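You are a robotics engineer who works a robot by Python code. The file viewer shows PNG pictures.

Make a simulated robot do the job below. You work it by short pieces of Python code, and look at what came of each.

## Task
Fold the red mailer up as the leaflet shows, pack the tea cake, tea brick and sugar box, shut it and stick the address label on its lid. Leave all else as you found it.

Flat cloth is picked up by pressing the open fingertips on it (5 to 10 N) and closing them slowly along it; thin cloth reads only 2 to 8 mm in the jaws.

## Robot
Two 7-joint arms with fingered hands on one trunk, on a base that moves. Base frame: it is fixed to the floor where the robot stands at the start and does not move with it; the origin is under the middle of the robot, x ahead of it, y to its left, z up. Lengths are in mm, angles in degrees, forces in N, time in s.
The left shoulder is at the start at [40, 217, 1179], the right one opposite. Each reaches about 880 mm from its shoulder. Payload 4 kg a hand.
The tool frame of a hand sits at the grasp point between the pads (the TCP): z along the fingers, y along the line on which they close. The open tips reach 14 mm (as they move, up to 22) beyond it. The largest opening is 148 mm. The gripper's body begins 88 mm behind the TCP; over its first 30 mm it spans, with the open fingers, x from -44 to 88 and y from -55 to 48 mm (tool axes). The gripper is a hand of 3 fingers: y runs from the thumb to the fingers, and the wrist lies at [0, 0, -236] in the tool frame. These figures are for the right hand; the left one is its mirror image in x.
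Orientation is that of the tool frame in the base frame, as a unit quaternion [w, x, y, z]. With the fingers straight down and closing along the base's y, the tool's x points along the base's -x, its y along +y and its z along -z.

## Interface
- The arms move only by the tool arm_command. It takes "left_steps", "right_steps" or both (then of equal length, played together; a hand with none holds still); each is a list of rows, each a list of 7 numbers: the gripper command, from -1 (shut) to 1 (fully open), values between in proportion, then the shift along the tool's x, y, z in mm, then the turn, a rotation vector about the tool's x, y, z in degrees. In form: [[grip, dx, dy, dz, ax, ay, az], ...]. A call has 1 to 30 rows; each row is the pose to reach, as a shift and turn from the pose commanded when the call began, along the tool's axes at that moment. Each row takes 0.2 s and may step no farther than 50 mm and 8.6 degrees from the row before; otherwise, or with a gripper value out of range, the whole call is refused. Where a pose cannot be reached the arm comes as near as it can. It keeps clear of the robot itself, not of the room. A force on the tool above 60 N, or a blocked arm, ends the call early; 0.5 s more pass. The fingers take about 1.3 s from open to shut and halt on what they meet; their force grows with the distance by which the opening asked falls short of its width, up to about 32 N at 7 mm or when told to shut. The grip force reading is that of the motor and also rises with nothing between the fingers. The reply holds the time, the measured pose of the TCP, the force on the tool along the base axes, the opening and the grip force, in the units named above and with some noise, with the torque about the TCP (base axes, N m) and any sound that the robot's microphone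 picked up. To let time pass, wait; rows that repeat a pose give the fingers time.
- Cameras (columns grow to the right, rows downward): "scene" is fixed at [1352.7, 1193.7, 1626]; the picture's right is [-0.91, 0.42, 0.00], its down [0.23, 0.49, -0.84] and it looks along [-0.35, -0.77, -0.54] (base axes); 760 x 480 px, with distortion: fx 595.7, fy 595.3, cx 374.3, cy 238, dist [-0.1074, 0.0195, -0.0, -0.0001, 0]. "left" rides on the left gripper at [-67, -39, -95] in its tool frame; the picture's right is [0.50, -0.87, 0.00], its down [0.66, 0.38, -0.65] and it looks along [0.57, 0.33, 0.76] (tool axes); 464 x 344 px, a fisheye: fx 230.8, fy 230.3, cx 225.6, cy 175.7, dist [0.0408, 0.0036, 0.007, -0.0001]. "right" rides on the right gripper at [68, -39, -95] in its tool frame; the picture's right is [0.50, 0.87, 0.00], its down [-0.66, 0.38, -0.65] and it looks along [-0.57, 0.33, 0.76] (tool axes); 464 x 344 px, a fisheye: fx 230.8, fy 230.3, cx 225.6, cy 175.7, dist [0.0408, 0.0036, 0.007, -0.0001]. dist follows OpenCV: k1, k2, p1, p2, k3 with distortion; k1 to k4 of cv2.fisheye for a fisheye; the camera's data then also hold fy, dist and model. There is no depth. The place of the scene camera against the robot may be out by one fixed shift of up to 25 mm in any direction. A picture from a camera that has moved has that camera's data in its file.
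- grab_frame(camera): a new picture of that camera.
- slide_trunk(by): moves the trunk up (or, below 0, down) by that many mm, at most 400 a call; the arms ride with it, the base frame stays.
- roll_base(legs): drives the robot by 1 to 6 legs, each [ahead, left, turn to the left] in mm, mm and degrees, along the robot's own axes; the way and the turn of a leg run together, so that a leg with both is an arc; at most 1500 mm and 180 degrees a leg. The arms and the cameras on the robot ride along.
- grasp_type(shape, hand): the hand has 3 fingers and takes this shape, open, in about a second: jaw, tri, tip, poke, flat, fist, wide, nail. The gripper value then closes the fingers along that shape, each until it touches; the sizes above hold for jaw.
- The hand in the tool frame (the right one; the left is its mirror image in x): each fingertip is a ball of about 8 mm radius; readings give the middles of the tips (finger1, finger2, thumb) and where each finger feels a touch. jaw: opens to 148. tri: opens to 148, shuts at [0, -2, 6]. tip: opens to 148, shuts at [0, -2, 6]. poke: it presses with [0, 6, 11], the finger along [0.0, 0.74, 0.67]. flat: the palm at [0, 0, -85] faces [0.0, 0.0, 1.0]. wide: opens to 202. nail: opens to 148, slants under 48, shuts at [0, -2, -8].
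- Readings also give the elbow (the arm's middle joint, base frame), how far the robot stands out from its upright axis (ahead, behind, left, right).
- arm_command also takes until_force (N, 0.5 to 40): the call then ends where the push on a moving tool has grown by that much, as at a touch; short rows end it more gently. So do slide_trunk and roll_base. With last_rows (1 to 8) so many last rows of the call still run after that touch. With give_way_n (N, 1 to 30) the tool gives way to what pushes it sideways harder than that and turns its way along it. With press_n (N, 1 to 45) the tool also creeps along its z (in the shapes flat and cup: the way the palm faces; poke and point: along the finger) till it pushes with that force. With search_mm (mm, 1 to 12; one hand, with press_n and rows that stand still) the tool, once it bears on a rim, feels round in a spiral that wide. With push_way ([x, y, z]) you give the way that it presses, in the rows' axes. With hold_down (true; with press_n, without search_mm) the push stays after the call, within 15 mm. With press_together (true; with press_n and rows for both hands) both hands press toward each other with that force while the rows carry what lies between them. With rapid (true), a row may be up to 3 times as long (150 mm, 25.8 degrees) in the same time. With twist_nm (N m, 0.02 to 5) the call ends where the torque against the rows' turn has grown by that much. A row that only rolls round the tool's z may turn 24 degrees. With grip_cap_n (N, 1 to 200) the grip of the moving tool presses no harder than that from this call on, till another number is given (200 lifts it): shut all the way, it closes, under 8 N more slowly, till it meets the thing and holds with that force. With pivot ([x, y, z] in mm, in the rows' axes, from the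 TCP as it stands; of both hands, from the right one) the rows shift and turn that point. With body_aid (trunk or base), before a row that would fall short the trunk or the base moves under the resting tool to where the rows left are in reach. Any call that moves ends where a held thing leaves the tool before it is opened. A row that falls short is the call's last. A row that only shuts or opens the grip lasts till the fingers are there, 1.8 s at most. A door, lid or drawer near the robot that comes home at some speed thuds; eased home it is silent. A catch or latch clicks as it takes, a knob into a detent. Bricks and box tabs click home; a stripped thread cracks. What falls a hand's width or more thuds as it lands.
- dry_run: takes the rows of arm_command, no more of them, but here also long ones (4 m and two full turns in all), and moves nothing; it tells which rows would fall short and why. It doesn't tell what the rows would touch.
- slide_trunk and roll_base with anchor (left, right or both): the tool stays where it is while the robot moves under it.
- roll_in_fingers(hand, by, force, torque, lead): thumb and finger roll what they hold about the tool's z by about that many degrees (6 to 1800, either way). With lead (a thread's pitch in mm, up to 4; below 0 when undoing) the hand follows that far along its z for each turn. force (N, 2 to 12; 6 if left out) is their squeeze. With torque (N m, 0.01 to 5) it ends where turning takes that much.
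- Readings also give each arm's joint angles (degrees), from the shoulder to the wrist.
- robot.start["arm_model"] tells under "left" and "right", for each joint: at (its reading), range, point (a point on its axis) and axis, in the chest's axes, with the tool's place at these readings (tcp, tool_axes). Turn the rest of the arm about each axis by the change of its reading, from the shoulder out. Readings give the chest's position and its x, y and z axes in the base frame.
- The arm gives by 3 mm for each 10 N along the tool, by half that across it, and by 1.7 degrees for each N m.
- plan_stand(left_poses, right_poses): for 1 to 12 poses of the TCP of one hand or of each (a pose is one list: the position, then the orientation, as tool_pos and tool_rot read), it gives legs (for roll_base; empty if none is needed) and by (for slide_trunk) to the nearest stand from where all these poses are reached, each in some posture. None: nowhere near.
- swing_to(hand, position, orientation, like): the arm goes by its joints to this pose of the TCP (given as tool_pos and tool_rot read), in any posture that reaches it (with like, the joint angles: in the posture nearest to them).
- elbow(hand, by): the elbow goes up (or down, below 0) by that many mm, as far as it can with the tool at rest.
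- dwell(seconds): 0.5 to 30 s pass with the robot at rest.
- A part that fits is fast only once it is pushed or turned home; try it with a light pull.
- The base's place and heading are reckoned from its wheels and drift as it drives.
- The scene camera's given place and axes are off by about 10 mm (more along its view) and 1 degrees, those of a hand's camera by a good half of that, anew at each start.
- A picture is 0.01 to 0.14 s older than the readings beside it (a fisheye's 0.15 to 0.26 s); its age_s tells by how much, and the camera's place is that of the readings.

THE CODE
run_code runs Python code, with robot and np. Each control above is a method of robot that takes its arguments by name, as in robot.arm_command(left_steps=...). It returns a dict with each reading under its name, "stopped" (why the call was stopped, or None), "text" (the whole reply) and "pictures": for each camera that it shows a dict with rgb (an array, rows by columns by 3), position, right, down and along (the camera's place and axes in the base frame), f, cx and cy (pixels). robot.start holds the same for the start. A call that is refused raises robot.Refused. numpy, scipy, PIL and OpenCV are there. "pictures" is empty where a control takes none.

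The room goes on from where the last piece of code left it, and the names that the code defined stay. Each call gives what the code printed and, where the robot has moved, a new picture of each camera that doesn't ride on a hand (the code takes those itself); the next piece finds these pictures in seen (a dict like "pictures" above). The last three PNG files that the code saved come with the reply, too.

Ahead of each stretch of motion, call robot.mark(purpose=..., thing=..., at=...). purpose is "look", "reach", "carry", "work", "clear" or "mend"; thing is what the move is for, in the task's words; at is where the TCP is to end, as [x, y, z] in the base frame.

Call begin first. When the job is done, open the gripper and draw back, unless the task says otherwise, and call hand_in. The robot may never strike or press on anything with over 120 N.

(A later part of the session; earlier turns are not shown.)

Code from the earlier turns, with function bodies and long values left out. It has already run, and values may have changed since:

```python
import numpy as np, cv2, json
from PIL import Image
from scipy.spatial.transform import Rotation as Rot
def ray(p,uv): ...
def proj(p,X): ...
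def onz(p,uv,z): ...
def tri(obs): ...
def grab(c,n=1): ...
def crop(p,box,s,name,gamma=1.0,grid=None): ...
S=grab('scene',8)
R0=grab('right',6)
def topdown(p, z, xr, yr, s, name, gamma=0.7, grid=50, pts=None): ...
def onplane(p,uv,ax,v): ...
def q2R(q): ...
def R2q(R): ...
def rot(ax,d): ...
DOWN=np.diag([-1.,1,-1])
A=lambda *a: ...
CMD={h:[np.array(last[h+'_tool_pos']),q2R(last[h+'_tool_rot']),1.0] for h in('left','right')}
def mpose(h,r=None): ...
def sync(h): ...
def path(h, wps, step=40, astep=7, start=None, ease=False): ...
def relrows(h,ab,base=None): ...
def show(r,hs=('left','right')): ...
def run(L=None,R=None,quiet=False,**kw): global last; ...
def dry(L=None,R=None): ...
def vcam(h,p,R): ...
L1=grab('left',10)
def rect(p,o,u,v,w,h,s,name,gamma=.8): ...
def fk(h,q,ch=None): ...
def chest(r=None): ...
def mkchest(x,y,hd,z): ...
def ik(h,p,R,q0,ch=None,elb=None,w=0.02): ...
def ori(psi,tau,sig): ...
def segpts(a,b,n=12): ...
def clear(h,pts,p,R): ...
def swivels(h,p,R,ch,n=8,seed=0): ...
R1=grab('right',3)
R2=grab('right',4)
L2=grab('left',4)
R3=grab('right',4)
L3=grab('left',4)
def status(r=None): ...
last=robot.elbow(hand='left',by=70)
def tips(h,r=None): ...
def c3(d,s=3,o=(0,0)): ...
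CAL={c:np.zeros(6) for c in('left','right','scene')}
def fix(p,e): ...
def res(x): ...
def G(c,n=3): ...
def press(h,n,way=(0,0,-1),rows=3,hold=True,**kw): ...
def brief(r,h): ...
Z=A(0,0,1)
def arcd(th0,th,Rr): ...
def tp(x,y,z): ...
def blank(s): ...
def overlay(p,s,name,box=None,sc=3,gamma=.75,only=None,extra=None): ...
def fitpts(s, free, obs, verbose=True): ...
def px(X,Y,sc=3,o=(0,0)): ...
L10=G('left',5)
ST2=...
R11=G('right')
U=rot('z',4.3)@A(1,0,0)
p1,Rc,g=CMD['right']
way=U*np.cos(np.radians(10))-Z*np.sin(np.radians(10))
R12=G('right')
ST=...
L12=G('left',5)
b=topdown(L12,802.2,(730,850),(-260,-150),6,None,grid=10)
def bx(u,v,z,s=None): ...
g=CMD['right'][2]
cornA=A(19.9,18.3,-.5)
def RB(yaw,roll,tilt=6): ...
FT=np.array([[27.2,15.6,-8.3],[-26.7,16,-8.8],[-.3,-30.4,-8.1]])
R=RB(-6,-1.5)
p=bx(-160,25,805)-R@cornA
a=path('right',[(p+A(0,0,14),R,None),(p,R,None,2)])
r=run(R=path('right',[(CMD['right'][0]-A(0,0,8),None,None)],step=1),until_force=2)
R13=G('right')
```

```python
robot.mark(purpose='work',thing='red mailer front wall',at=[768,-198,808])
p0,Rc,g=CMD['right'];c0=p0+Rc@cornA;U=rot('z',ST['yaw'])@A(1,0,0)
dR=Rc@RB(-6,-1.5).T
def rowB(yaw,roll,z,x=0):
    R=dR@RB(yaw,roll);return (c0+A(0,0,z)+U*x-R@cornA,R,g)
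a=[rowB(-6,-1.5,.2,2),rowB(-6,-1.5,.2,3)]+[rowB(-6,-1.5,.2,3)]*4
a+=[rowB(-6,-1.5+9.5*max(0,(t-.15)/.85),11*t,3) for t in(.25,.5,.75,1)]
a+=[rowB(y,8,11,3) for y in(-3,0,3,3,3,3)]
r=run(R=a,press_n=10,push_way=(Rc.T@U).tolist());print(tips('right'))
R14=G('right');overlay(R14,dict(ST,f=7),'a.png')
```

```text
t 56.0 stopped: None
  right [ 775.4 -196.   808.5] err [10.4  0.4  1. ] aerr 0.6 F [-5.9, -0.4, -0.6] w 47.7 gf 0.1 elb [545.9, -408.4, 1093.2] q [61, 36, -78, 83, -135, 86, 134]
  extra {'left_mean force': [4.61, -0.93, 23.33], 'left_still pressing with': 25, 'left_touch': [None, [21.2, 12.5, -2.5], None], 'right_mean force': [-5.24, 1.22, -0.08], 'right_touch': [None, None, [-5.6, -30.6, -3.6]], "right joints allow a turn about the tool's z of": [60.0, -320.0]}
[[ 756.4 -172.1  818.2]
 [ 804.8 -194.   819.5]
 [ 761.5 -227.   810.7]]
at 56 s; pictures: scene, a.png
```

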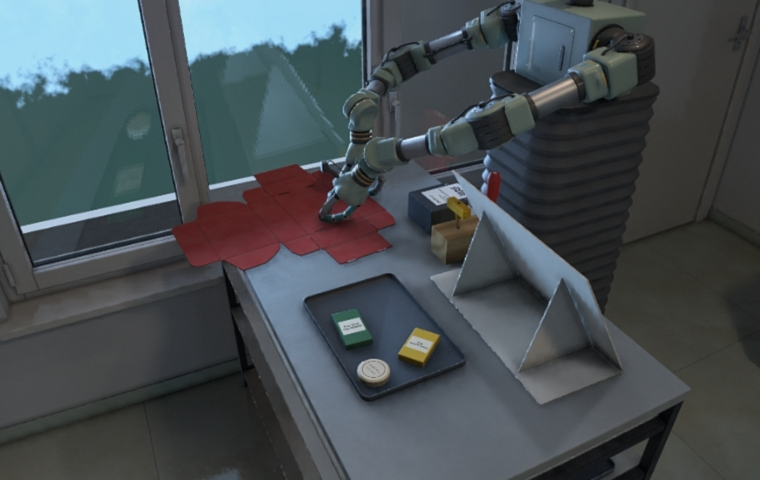

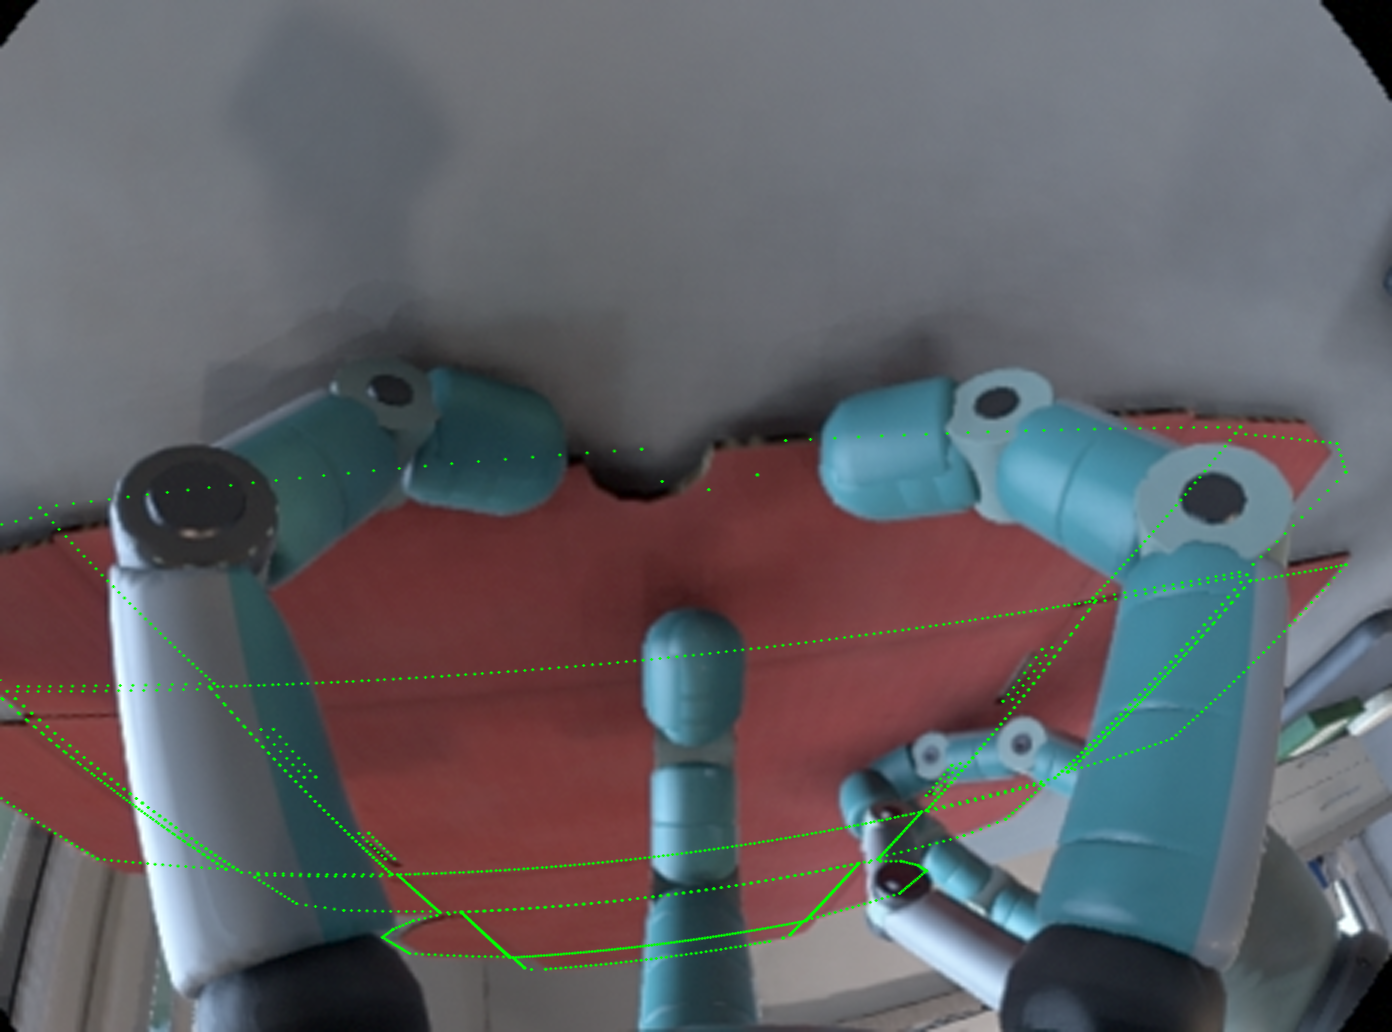

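```python
L14=G('left',4);S14=G('scene',4)
ST=fitpts(dict(ST,yaw=8,x=920,f=4),['x','y','yaw','f'],[(R14,'floor',(-81,121),px(1072,606)),(R14,'slotLf',(-58,116.5),px(1032,657)),(R14,'slotLf',(-26,116.5),px(1001,701)),(R14,'iL',1,px(1349,556)),(R14,'f',7,px(1191,417)),(R14,'f',6,px(711,447)),(R14,'f',2,px(587,463)),(R14,'floor',(-81,-121),px(122,717)),(R14,'f',('e',1),px(90,535))])
overlay(R14,ST,'a.png');overlay(S14,ST,'b.png',(150,120,450,300),5);overlay(L14,ST,'c.png')
print(last['right_fingertips'])
```

```text
{'x': 919.5, 'y': -186.4, 'yaw': 7.3, 'f': 1.4} res [ 0.2  0.5  0.  -1.1 -1.   1.  -0.4 -0.2  0.1 -1.8  1.1  0.9 -2.3  0.4 33.5 -0.7  1.1]
[[26.9, 15.8, -7.4], [-26.2, 15.3, -8.2], [0.3, -33.1, -8.0]]
at 56 s; pictures: a.png, b.png, c.png
```

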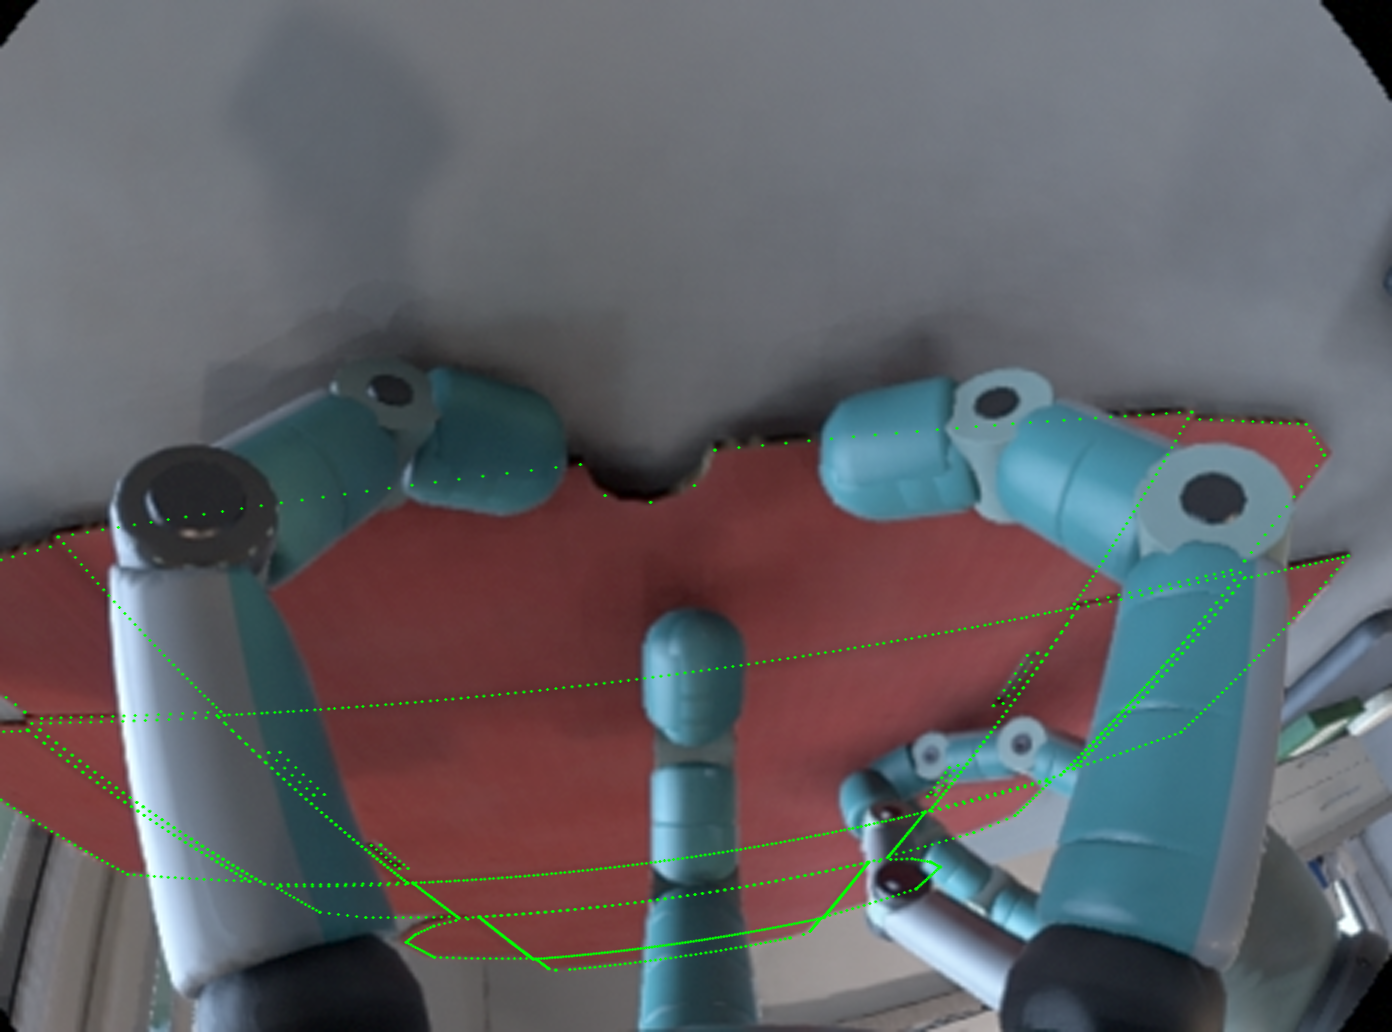

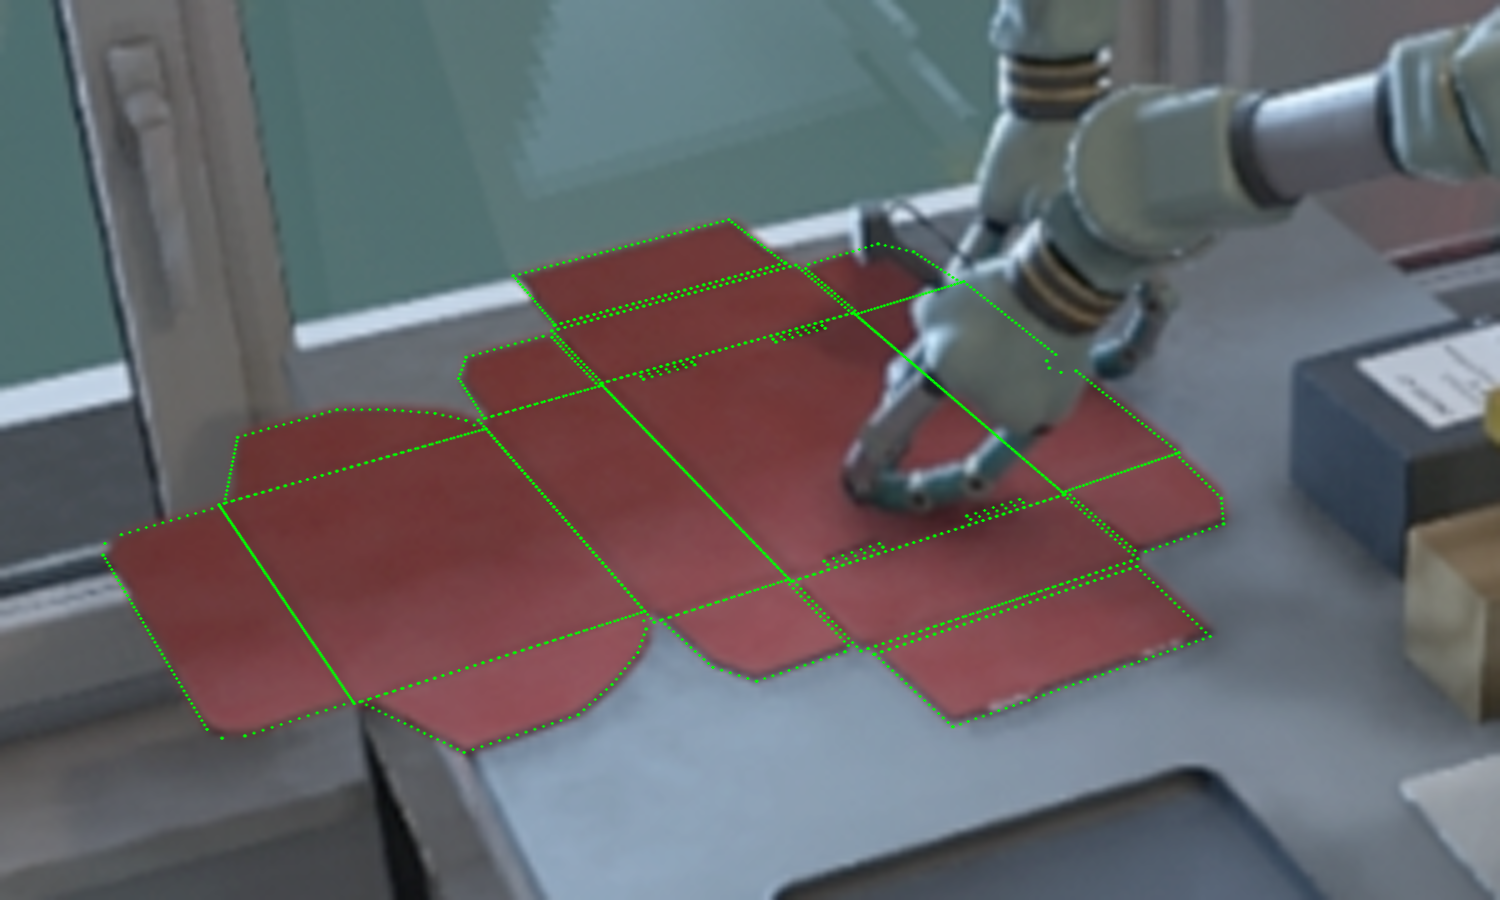

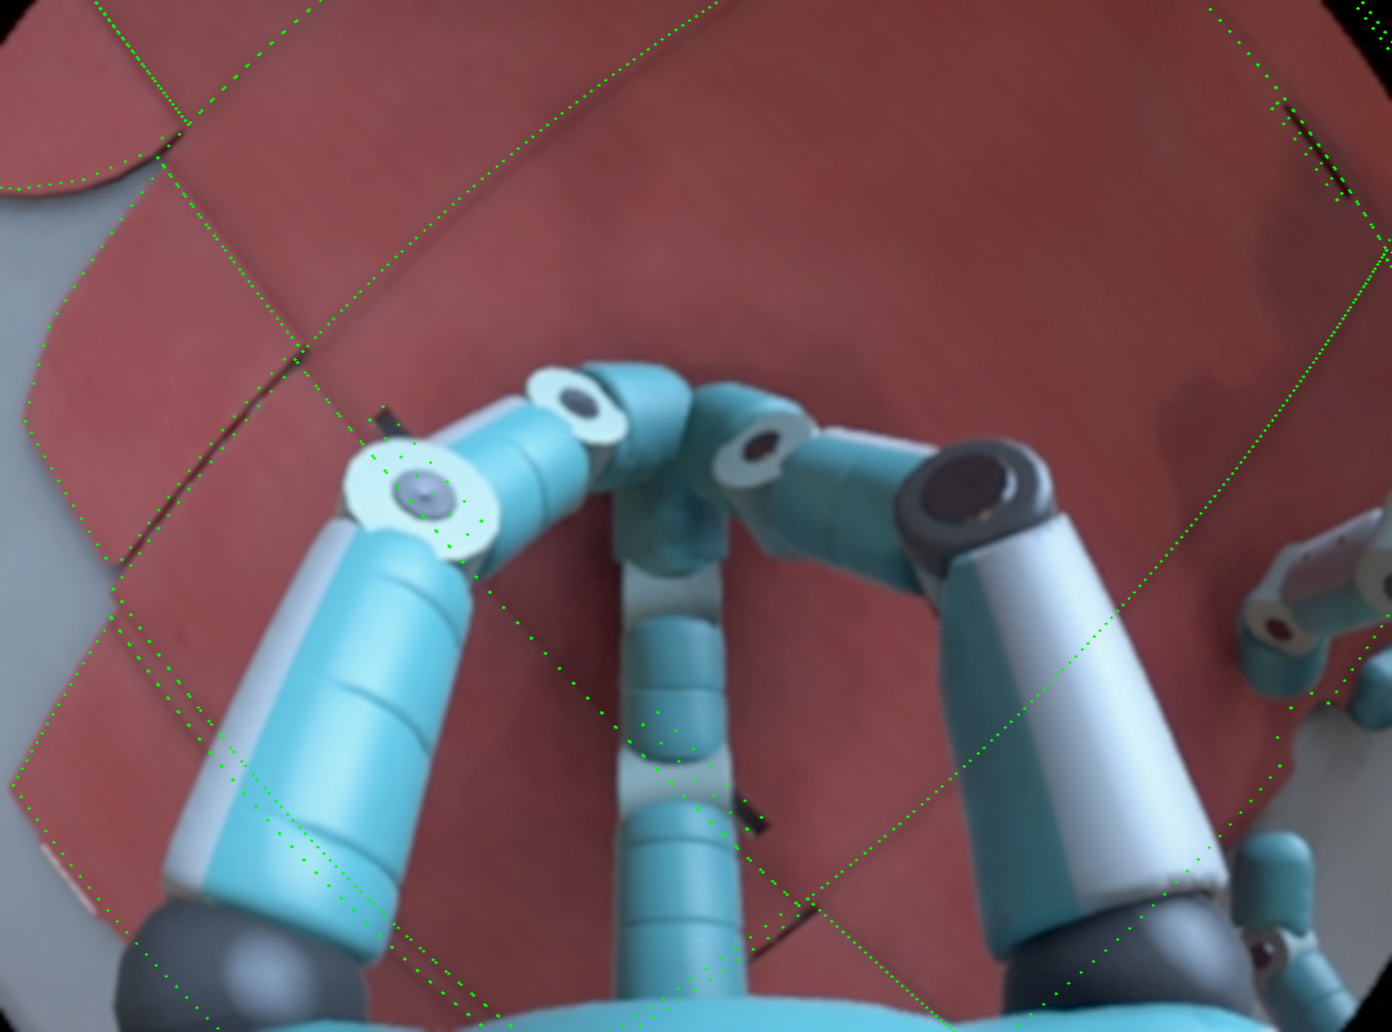

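```python
U=rot('z',ST['yaw'])@A(1,0,0)
p1,Rc,g=CMD['right']
a=[(p1+A(0,0,z),Rc,g) for z in(2,4,6,8,8,8)]
r=run(R=a,press_n=4.5,push_way=(Rc.T@U).tolist());print(tips('right'),r['right_fingertips'])
R15=G('right');overlay(R15,dict(ST,f=8),'a.png')
```

```text
t 57.5 stopped: None
  right [ 774.  -196.8  814. ] err [-1.4 -0.8 -2.5] aerr 0.3 F [-5.2, -2.5, -1.1] w 47.7 gf 0.1 elb [545.2, -410.9, 1100.9] q [61, 36, -78, 84, -135, 86, 134]
  extra {'left_mean force': [3.78, -0.78, 23.6], 'left_still pressing with': 25, 'left_touch': [None, [20.2, 11.9, -3.4], None], 'right_mean force': [-4.45, -1.8, -1.7], 'right_touch': [None, None, [-4.9, -27.7, -1.6]], "right joints allow a turn about the tool's z of": [60.0, -320.0]}
[[ 754.9 -172.9  823.7]
 [ 803.3 -194.7  825.1]
 [ 761.5 -226.9  815. ]] [[26.9, 15.8, -7.4], [-26.2, 15.3, -8.2], [-0.5, -31.9, -6.6]]
at 58 s; pictures: scene, a.png
```

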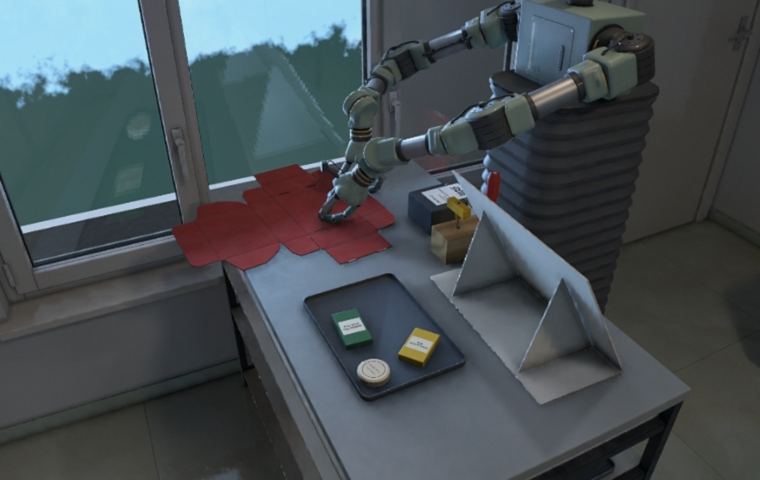

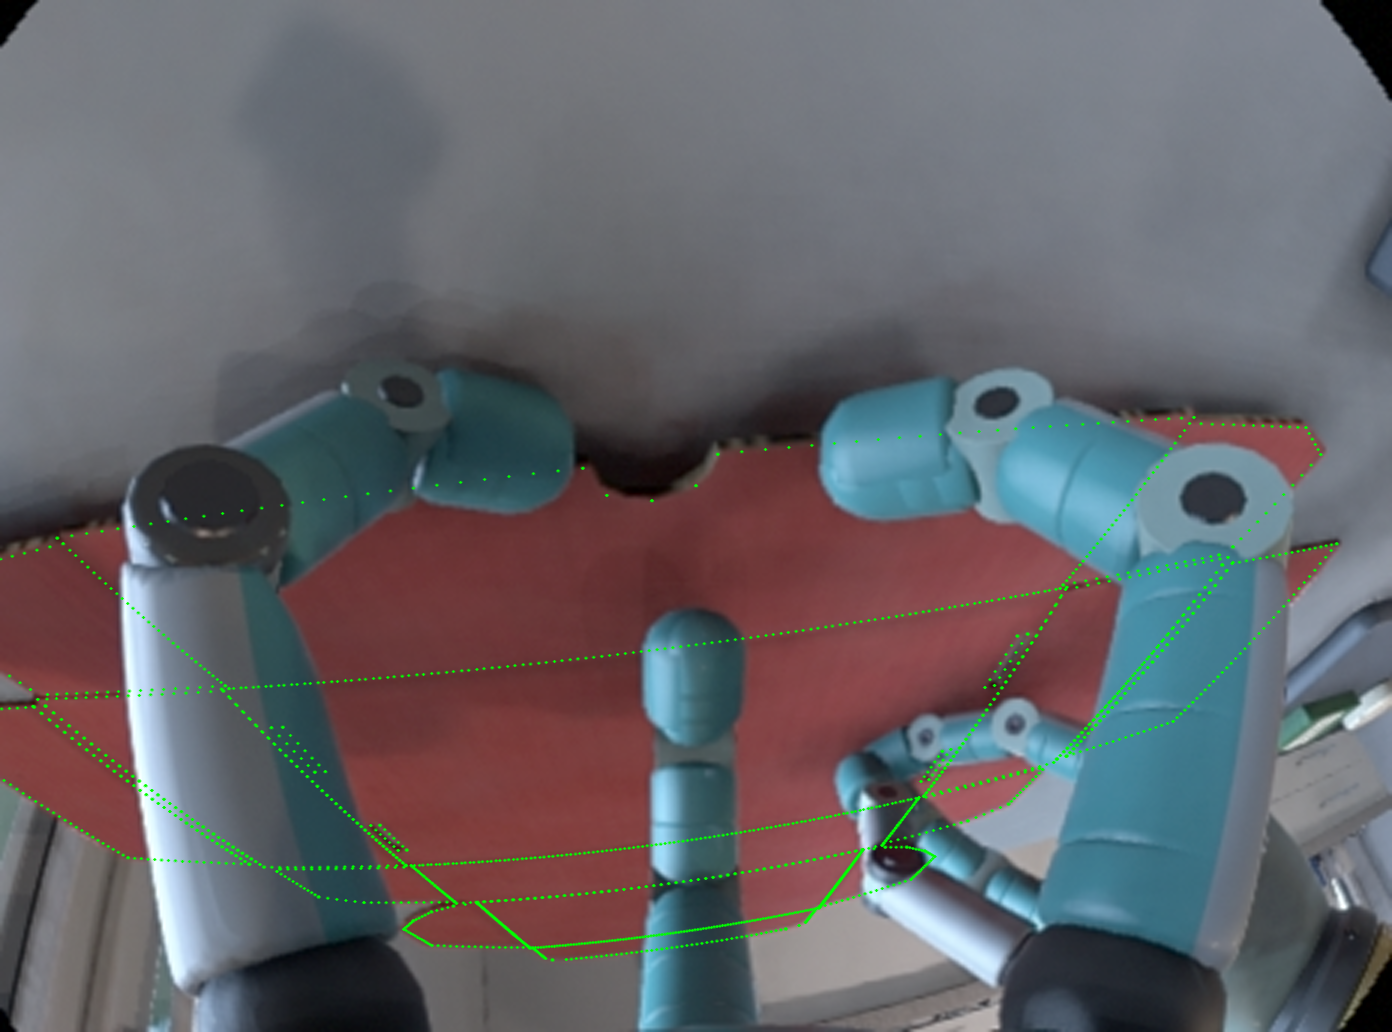

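```python
p1,Rc,g=CMD['right'];cB=A(-5.5,-27.5,-1.5);c0=p1+Rc@cB
def rowC(th,roll,yaw):
    R=rot('z',yaw)@rot(U,roll)@Rc;return (c0+arcd(7,th,72)-R@cB,R,g)
a=[rowC(9,-2,2),rowC(11,-5,4),rowC(13,-9,4),rowC(15,-13,4),rowC(17,-17,4),rowC(19,-21,4),rowC(19,-21,4),rowC(19,-21,4)]
way=U*np.cos(np.radians(8))-Z*np.sin(np.radians(8))
r=run(R=a,press_n=4.5,push_way=(Rc.T@way).tolist());print(tips('right'),r['right_fingertips'])
R16=G('right');overlay(R16,dict(ST,f=19),'a.png')
```

```text
t 59.7 stopped: None
  right [ 775.7 -196.2  819.8] err [0.1 0.4 0.8] aerr 0.3 F [-3.0, -0.2, -3.4] w 47.8 gf 0.1 elb [582.0, -369.6, 1118.6] q [69, 29, -92, 87, -152, 100, 140]
  extra {'left_mean force': [3.09, -0.69, 24.35], 'left_still pressing with': 25, 'left_touch': [None, [20.2, 12.9, -2.6], None], 'right_mean force': [-3.82, -1.1, -3.74], 'right_touch': [None, None, [-5.5, -29.2, 0.7]], "right joints allow a turn about the tool's z of": [40.0, -340.0]}
[[ 754.7 -172.   819.5]
 [ 804.  -188.1  830.8]
 [ 764.9 -224.7  830. ]] [[26.9, 15.8, -7.4], [-26.2, 15.3, -8.2], [-0.4, -31.6, -6.0]]
at 60 s; pictures: scene, a.png
```

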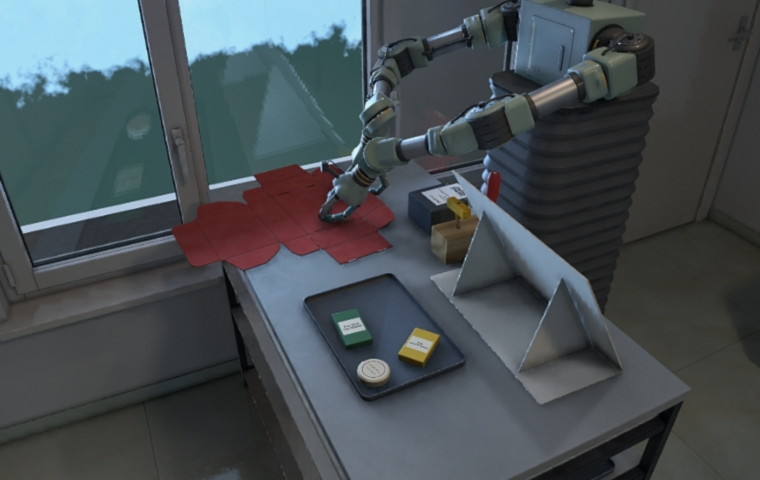

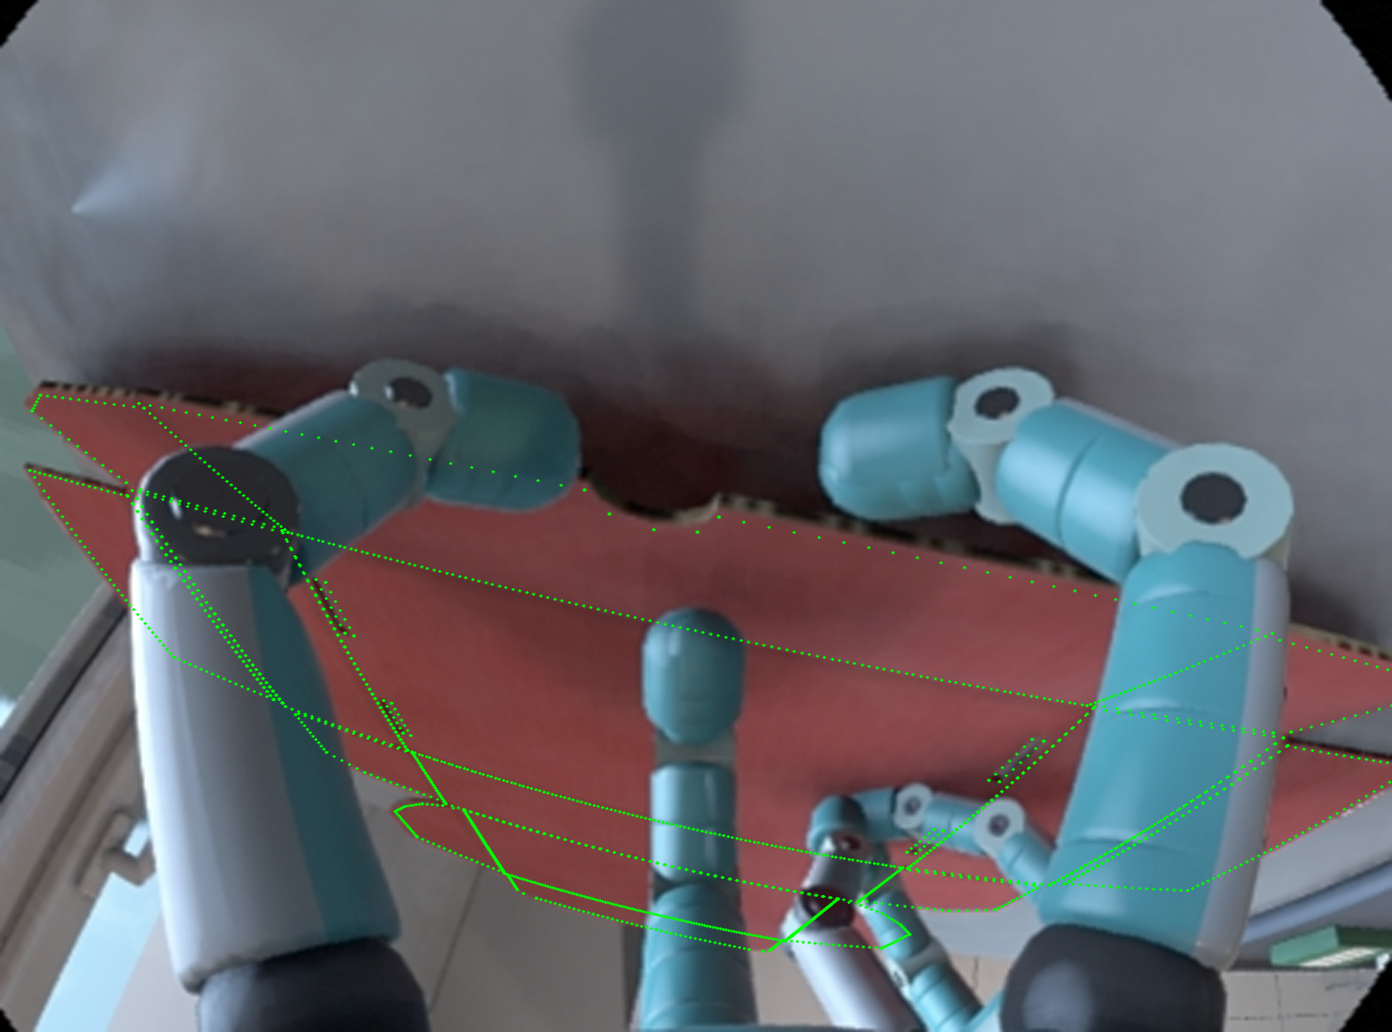

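```python
p1,Rc,g=CMD['right'];c0=p1+Rc@cB
def rowC(th,roll,yaw,th0=17):
    R=rot('z',yaw)@rot(U,roll)@Rc;return (c0+arcd(th0,th,72)-R@cB,R,g)
a=[rowC(18,-2,-1),rowC(19,-3,-3),rowC(20,-3,-6),rowC(22,-3,-8),rowC(25,-3,-9),rowC(28,-3,-9),rowC(32,-3,-9),rowC(32,-3,-9),rowC(32,-3,-9)]
way=U*np.cos(np.radians(24))-Z*np.sin(np.radians(24))
r=run(R=a,press_n=3,push_way=(Rc.T@way).tolist());print(tips('right'),r['right_fingertips'])
R17=G('right');overlay(R17,dict(ST,f=32),'a.png')
```

```text
t 61.9 stopped: None
  right [ 788.7 -196.7  836.5] err [ 1.1 -0.2  1. ] aerr 0.2 F [-3.5, -0.1, -3.1] w 48.2 gf 0.0 elb [594.9, -347.7, 1132.3] q [72, 26, -93, 82, -152, 106, 144]
  extra {'left_mean force': [3.31, -0.68, 23.79], 'left_still pressing with': 25, 'left_touch': [None, [20.4, 14.1, -2.9], None], 'right_mean force': [-4.12, -0.46, -2.37], 'right_touch': [[23.6, 15.8, -13.1], None, [-5.4, -28.4, 1.8]], "right joints allow a turn about the tool's z of": [30.0, -340.0]}
[[ 769.9 -169.4  835.2]
 [ 817.9 -192.5  847.3]
 [ 772.8 -223.4  848.4]] [[28.4, 15.1, -8.0], [-26.2, 15.3, -8.2], [-0.1, -32.7, -6.2]]
at 62 s; pictures: scene, a.png
```

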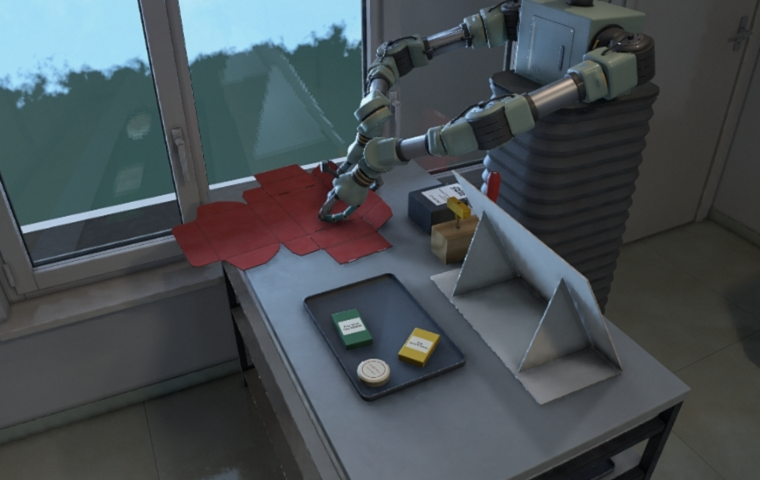

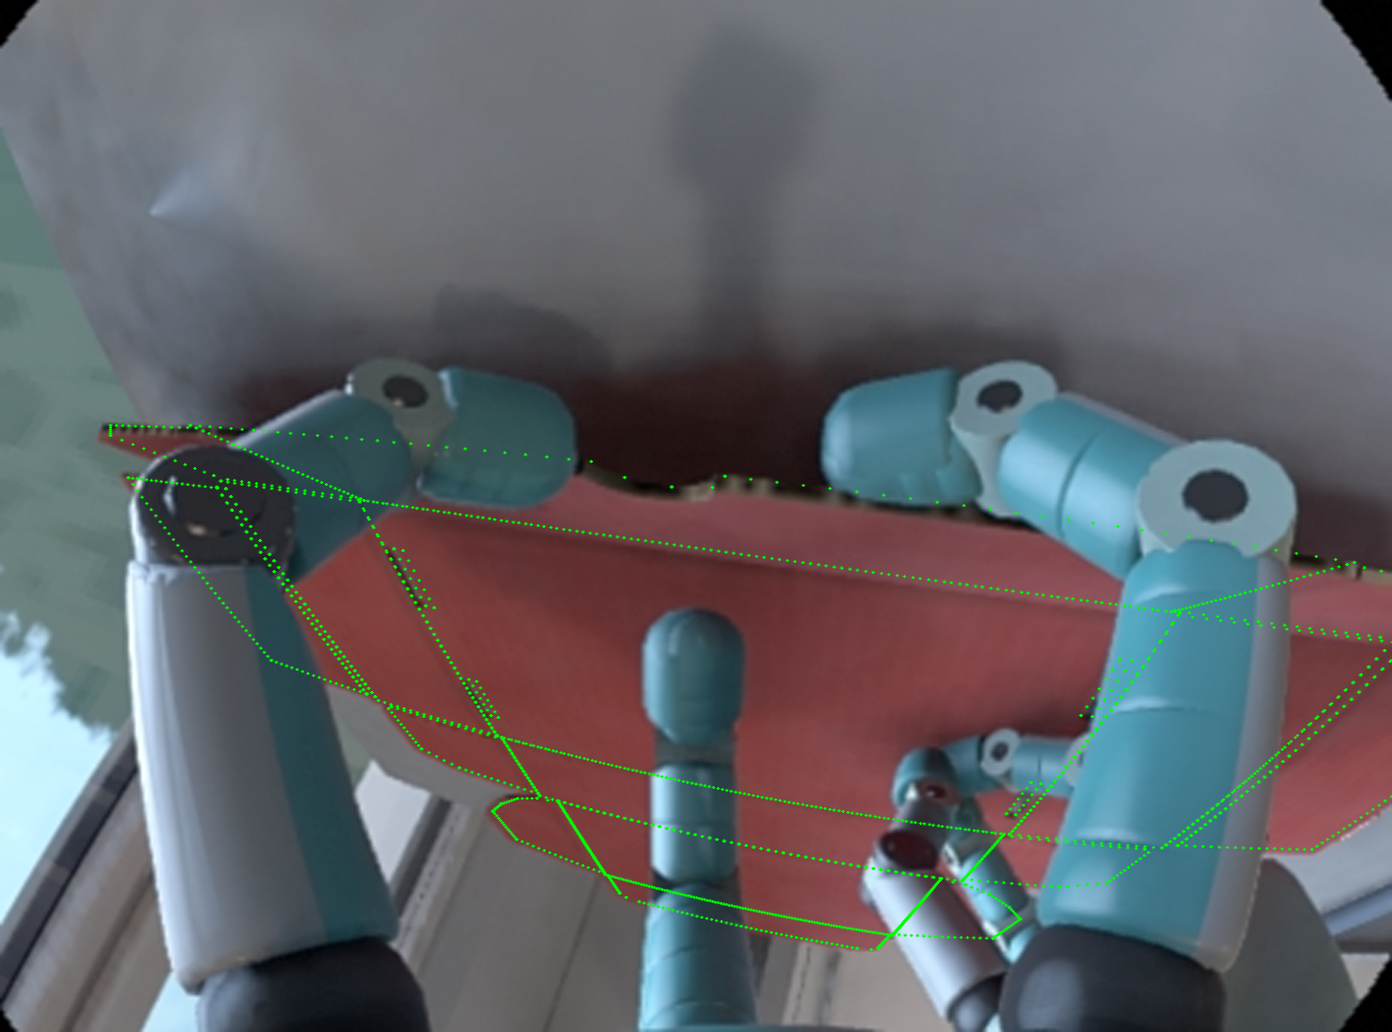

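```python
def inbox(X,s=None):
    s=s or ST;return (np.array(X)-A(s['x'],s['y'],0))@rot('z',s['yaw'])
cA=A(27.5,15.5,-8.2)
p1,Rc,g=CMD['right'];b0=inbox(p1+Rc@cA);print(b0)
def fwall(th,rho,v,off=9.5):
    t=np.radians(th);return bx(-81-rho*np.cos(t)-off*np.sin(t),v,801.5+rho*np.sin(t)-off*np.cos(t))
d=A(-81-b0[0],b0[2]-801.5);t=np.radians(33);rho0=d@A(np.cos(t),np.sin(t));off0=d@A(np.sin(t),-np.cos(t));print(rho0,off0)
R1_=rot('z',-8)@Rc;R2_=RB(-13,-2)
def slerp(Ra,Rb,t): return Ra@Rot.from_rotvec(Rot.from_matrix(Ra.T@Rb).as_rotvec()*np.clip(t,0,1)).as_matrix()
a=[]
ths=np.linspace(33,82,12)[1:]
for i,th in enumerate(ths):
    R=slerp(Rc,R1_,(i+1)/2) if i<2 else slerp(R1_,R2_,(i-1)/6)
    f=(th-33)/49
    a.append((fwall(th,rho0+(66-rho0)*f,b0[1],off0+(9.5-off0)*min(1,2*f))-R@cA,R,g))
a+=[a[-1]]*2
dry(R=a)
robot.mark(purpose='work',thing='red mailer front wall',at=a[-1][0].tolist())
r=run(R=a);print(tips('right'))
R18=G('right');S18=G('scene',4);overlay(R18,dict(ST,f=82),'a.png');overlay(S18,dict(ST,f=82),'b.png',(150,120,450,300),5)
```

```text
[-145.3   35.7  835.5]
72.43489343657676 6.461119186133109
every row is in reach
right fingertips at the last pose, as now bent (base frame): [[816.0, -163.0, 866.0], [860.0, -194.0, 872.0], [812.0, -217.0, 866.0]]
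t 64.7 stopped: None
  right [ 831.8 -191.8  861.4] err [1.6 0.7 1.4] aerr 0.4 F [-4.1, 0.9, -1.2] w 47.4 gf 0.1 elb [591.3, -354.1, 1129.6] q [70, 27, -81, 73, -144, 99, 141]
  extra {'left_mean force': [3.31, -1.35, 24.41], 'left_still pressing with': 25, 'left_touch': [None, [19.9, 13.0, -3.0], None], 'right_mean force': [-3.78, 0.55, -1.16], 'right_touch': [[22.5, 20.1, -8.6], None, None], "right joints allow a turn about the tool's z of": [40.0, -330.0]}
[[ 818.9 -163.4  867.4]
 [ 861.  -194.   872.8]
 [ 812.6 -217.8  869.5]]
at 65 s; pictures: scene, a.png, b.png
```

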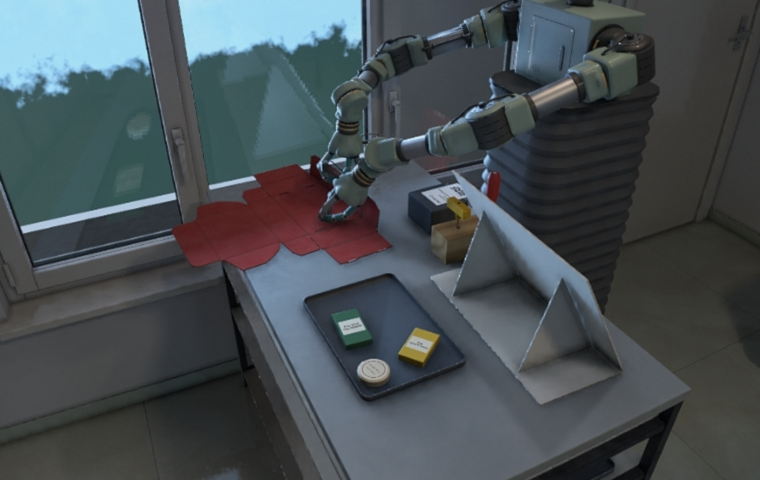

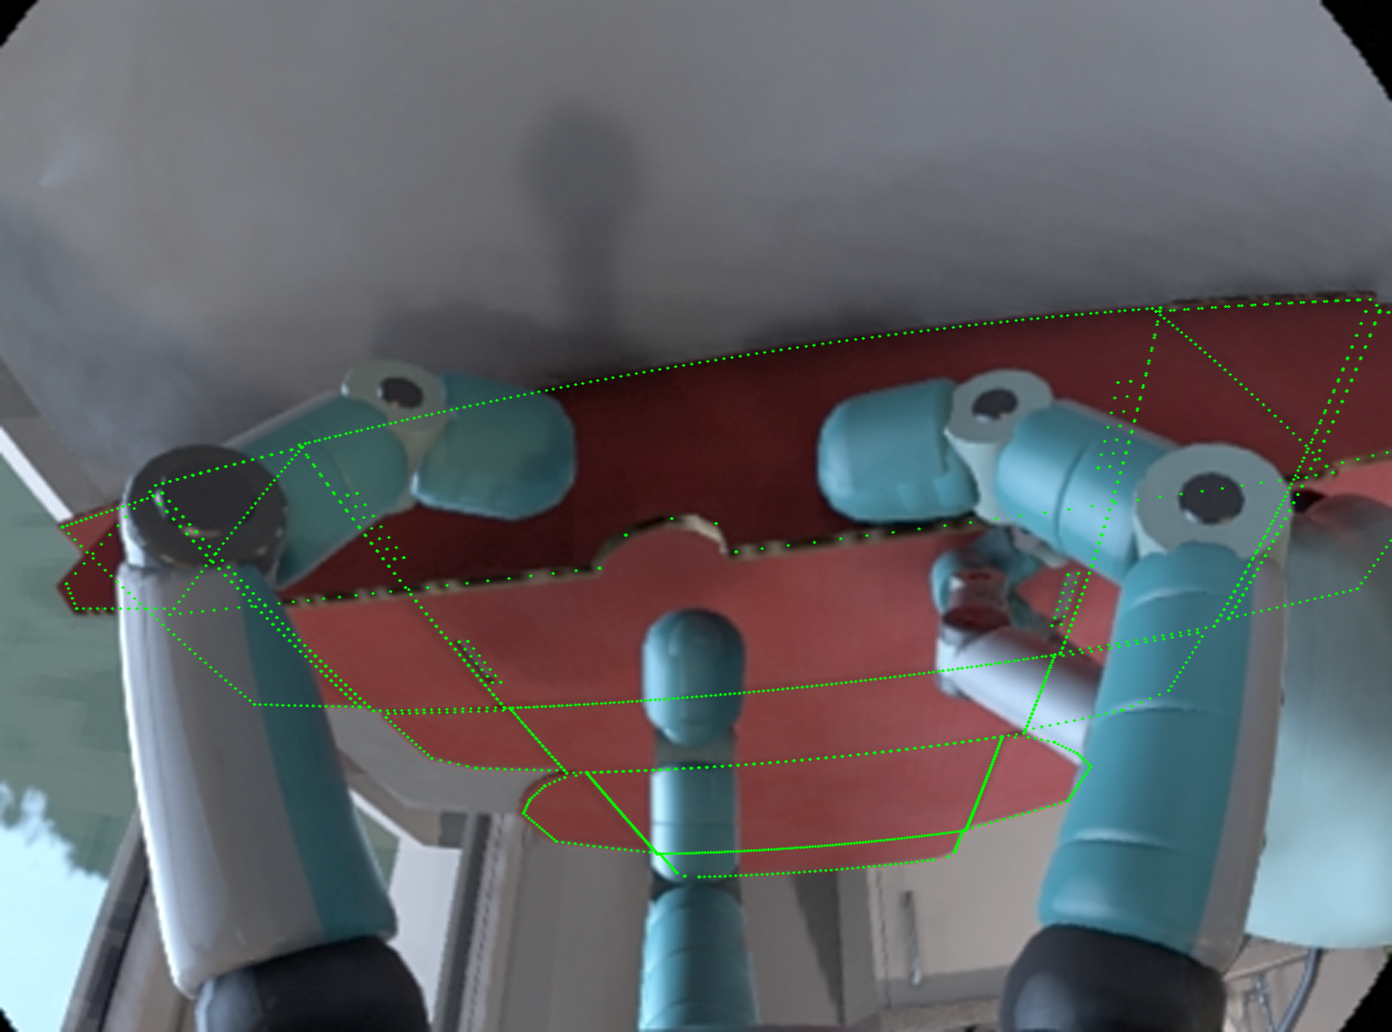

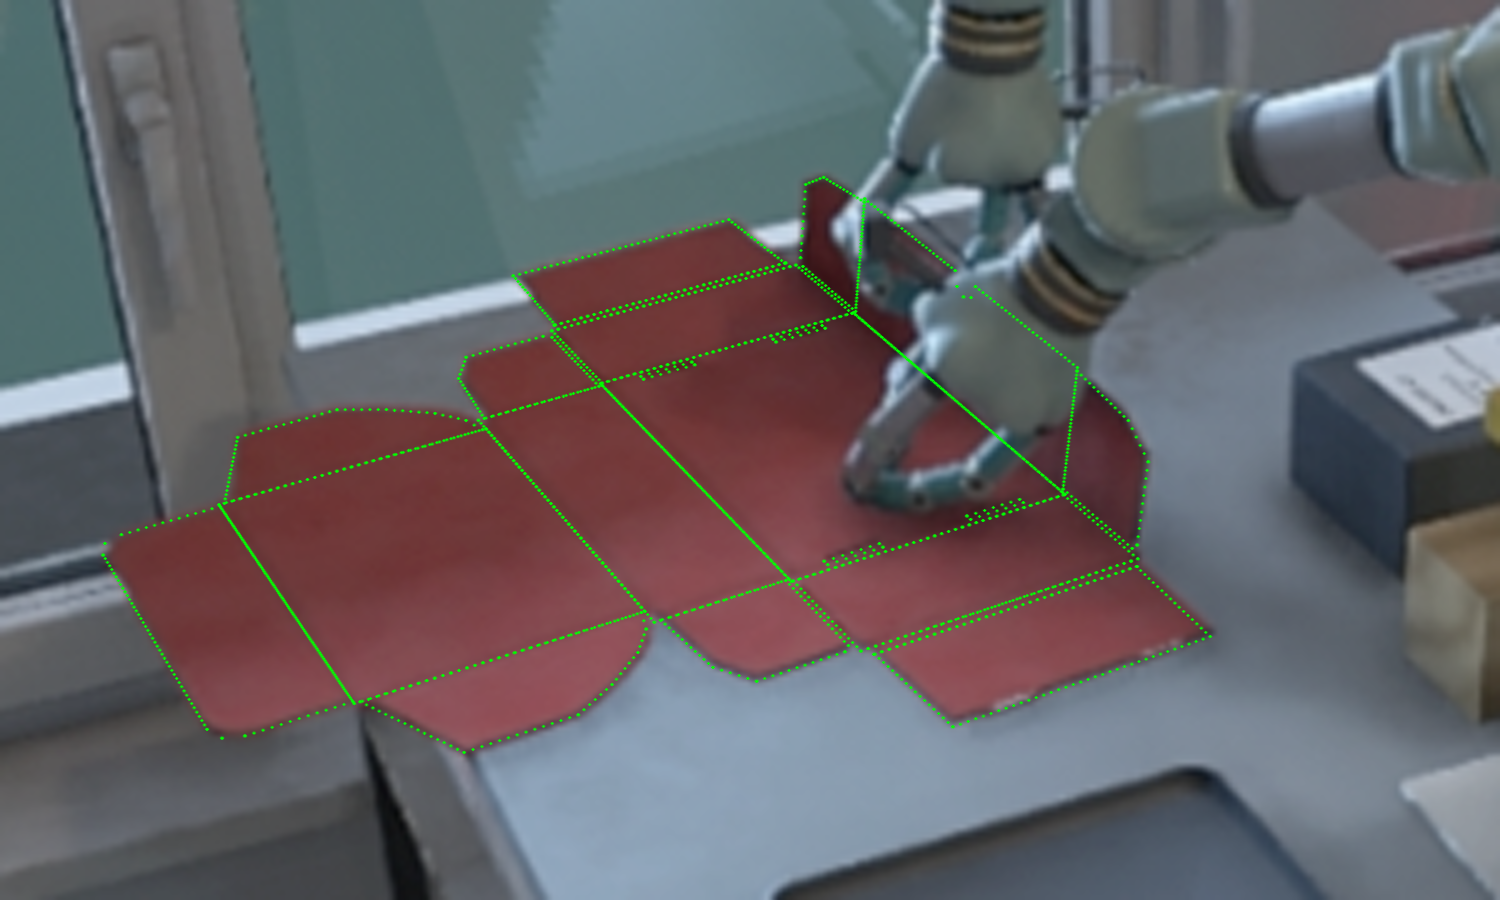

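```python
Sc=fix(S,CAL['scene']);R3c=fix(R3,CAL['right']);R2c=fix(R2,CAL['right']);R1c=fix(R1,CAL['right']);R0c_=fix(R0,CAL['right']);L2c=fix(L2,CAL['left']);L3c=fix(L3,CAL['left'])
print('table right edge',onz(Sc,[(398,151),(206,191),(300,171.5)],800),onz(R1c,[px(78,75),px(68,250)],800),onz(L3c,[px(1350,105),px(1388,280)],800),onz(R18,[px(0,420),px(62,525)],800))
print('disp',tri([(Sc,(408.5,192.5)),(R1c,px(523,580)),(L3c,px(1030,412)),(R3c,px(828,385))]))
print('disp2',tri([(Sc,(431.5,211.5)),(R1c,px(680,632)),(L2c,px(646,42)),(R3c,px(896,578))]))
print('disp base',onz(R3c,[px(826,348),px(1014,292)],800),onz(L3c,[px(972,401)],800),onz(Sc,[(408,216)],800))
print('lab',tri([(R2c,(162,178.5)),(L2c,(288,6)),(R0c_,(183.3,213)),(R1c,(187.5,190)),(Sc,(420.8,192.3))]))
print('lab',tri([(R2c,(184,206.5)),(L2c,(237,22.5)),(R0c_,(223.5,225.5)),(R1c,(223,201.5)),(Sc,(437,205))]))
print('lab',tri([(R2c,(222,159.5)),(L2c,(320,79)),(R0c_,(209.5,166)),(R1c,(211,143))]))
print('lab',tri([(R2c,(240.5,193)),(L2c,(271,98)),(R0c_,(256.5,183)),(R1c,(253.5,159))]))
print('sd',tri([(Sc,(494,172)),(R0c_,(315.5,277.5)),(L2c,px(482,316))]),'T',tri([(Sc,(458.7,202.3)),(R0c_,(272,268)),(L2c,px(447,98)),(R3c,px(958,740))]))
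print('leaf',tri([(Sc,(452,170)),(R3c,px(893,958))]),tri([(Sc,(452,170)),(fix(L1,CAL['left']),px(1133,43))]))
tl=fix(vcam('left',np.zeros(3),np.eye(3)),CAL['left']);tr=fix(vcam('right',np.zeros(3),np.eye(3)),CAL['right'])
def onpl(p,uv,n,d):
    r_=ray(p,uv);o=p['position'];return o+r_*((d-o@n)/(r_@n))[:,None]
n=A(-.5,-.866,0);X=onpl(tl,[px(572,418),px(420,503)],n,9);print('closed',X@A(-.866,.5,0),X[:,2])
X=onpl(tl,[px(132,189,2),px(90,298,2)],n,9);print('open',X@A(-.866,.5,0),X[:,2])
X=onpl(tr,[px(400,393),px(207,496)],A(1,0,0),9);print('nail',-X[:,1],X[:,2])
```

```text
table right edge [[ 546.5 -422.9  800. ]
 [1176.  -412.4  800. ]
 [ 886.  -415.1  800. ]] [[ 538.  -434.6  800. ]
 [ 661.8 -430.   800. ]] [[ 829.2 -432.9  800. ]
 [ 691.7 -436.1  800. ]] [[ 826.2 -459.4  800. ]
 [ 884.  -474.7  800. ]]
disp (array([708.7, -40.5, 868.3]), [array([-1.,  1.]), array([-2.6, -2.7]), array([ 0.9, -0.4]), array([2.9, 6.1])])
disp2 (array([701.2,  80. , 874.3]), [array([0.9, 0.6]), array([-0. ,  0.4]), array([ 1.8, -0.3]), array([-0.8,  0.5])])
disp base [[709.  -33.6 800. ]
 [600.6 -40.7 800. ]] [[708.  -37.3 800. ]] [[706.1 -38.5 800. ]]
lab (array([681.6, -16.6, 877.1]), [array([-1.4,  0.5]), array([0.4, 0.7]), array([0.7, 0.4]), array([-0.3, -0.7]), array([0.2, 0.2])])
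lab (array([676.9,  59.1, 877.2]), [array([-0.7,  0.4]), array([0.9, 0.6]), array([0.3, 0. ]), array([0.3, 0. ]), array([-0.1,  0.2])])
lab (array([569.3, -24.1, 874.5]), [array([-1.2, -0. ]), array([0.1, 1.2]), array([0.3, 0. ]), array([-0.1,  0.1])])
lab (array([563.8,  52.8, 874. ]), [array([-0.4, -0.4]), array([-0.2,  1.5]), array([0.4, 0.2]), array([-0.9,  0.5])])
sd (array([590.1, 164.2, 998.4]), [array([0.3, 0.7]), array([-0.6,  1.5]), array([1.6, 0.9])]) T (array([680.4, 162.7, 938.6]), [array([0.2, 0.5]), array([-0.2,  0.6]), array([1.4, 0.6]), array([-0.2,  0.5])])
leaf (array([ 732.8,  204.9, 1052.9]), [array([-0.1,  0.1]), array([0.2, 0.1])]) (array([ 747.9,  229.3, 1066. ]), [array([0. , 0.6]), array([ 0.6, -0.6])])
closed [22.2 37.2] [ -9.  -38.5]
open [78.6 67.1] [-16.4 -47.7]
nail [53.  65.4] [-17.  -47.2]
at 65 s; pictures: none, as the robot has not moved
```

```python
from matplotlib.path import Path as MPath
```

```text
Traceback (most recent call last):
  File "code41", line 2, in <module>
    from matplotlib.path import Path as MPath
ModuleNotFoundError: No module named 'matplotlib'
at 65 s; pictures: none, as the robot has not moved
```

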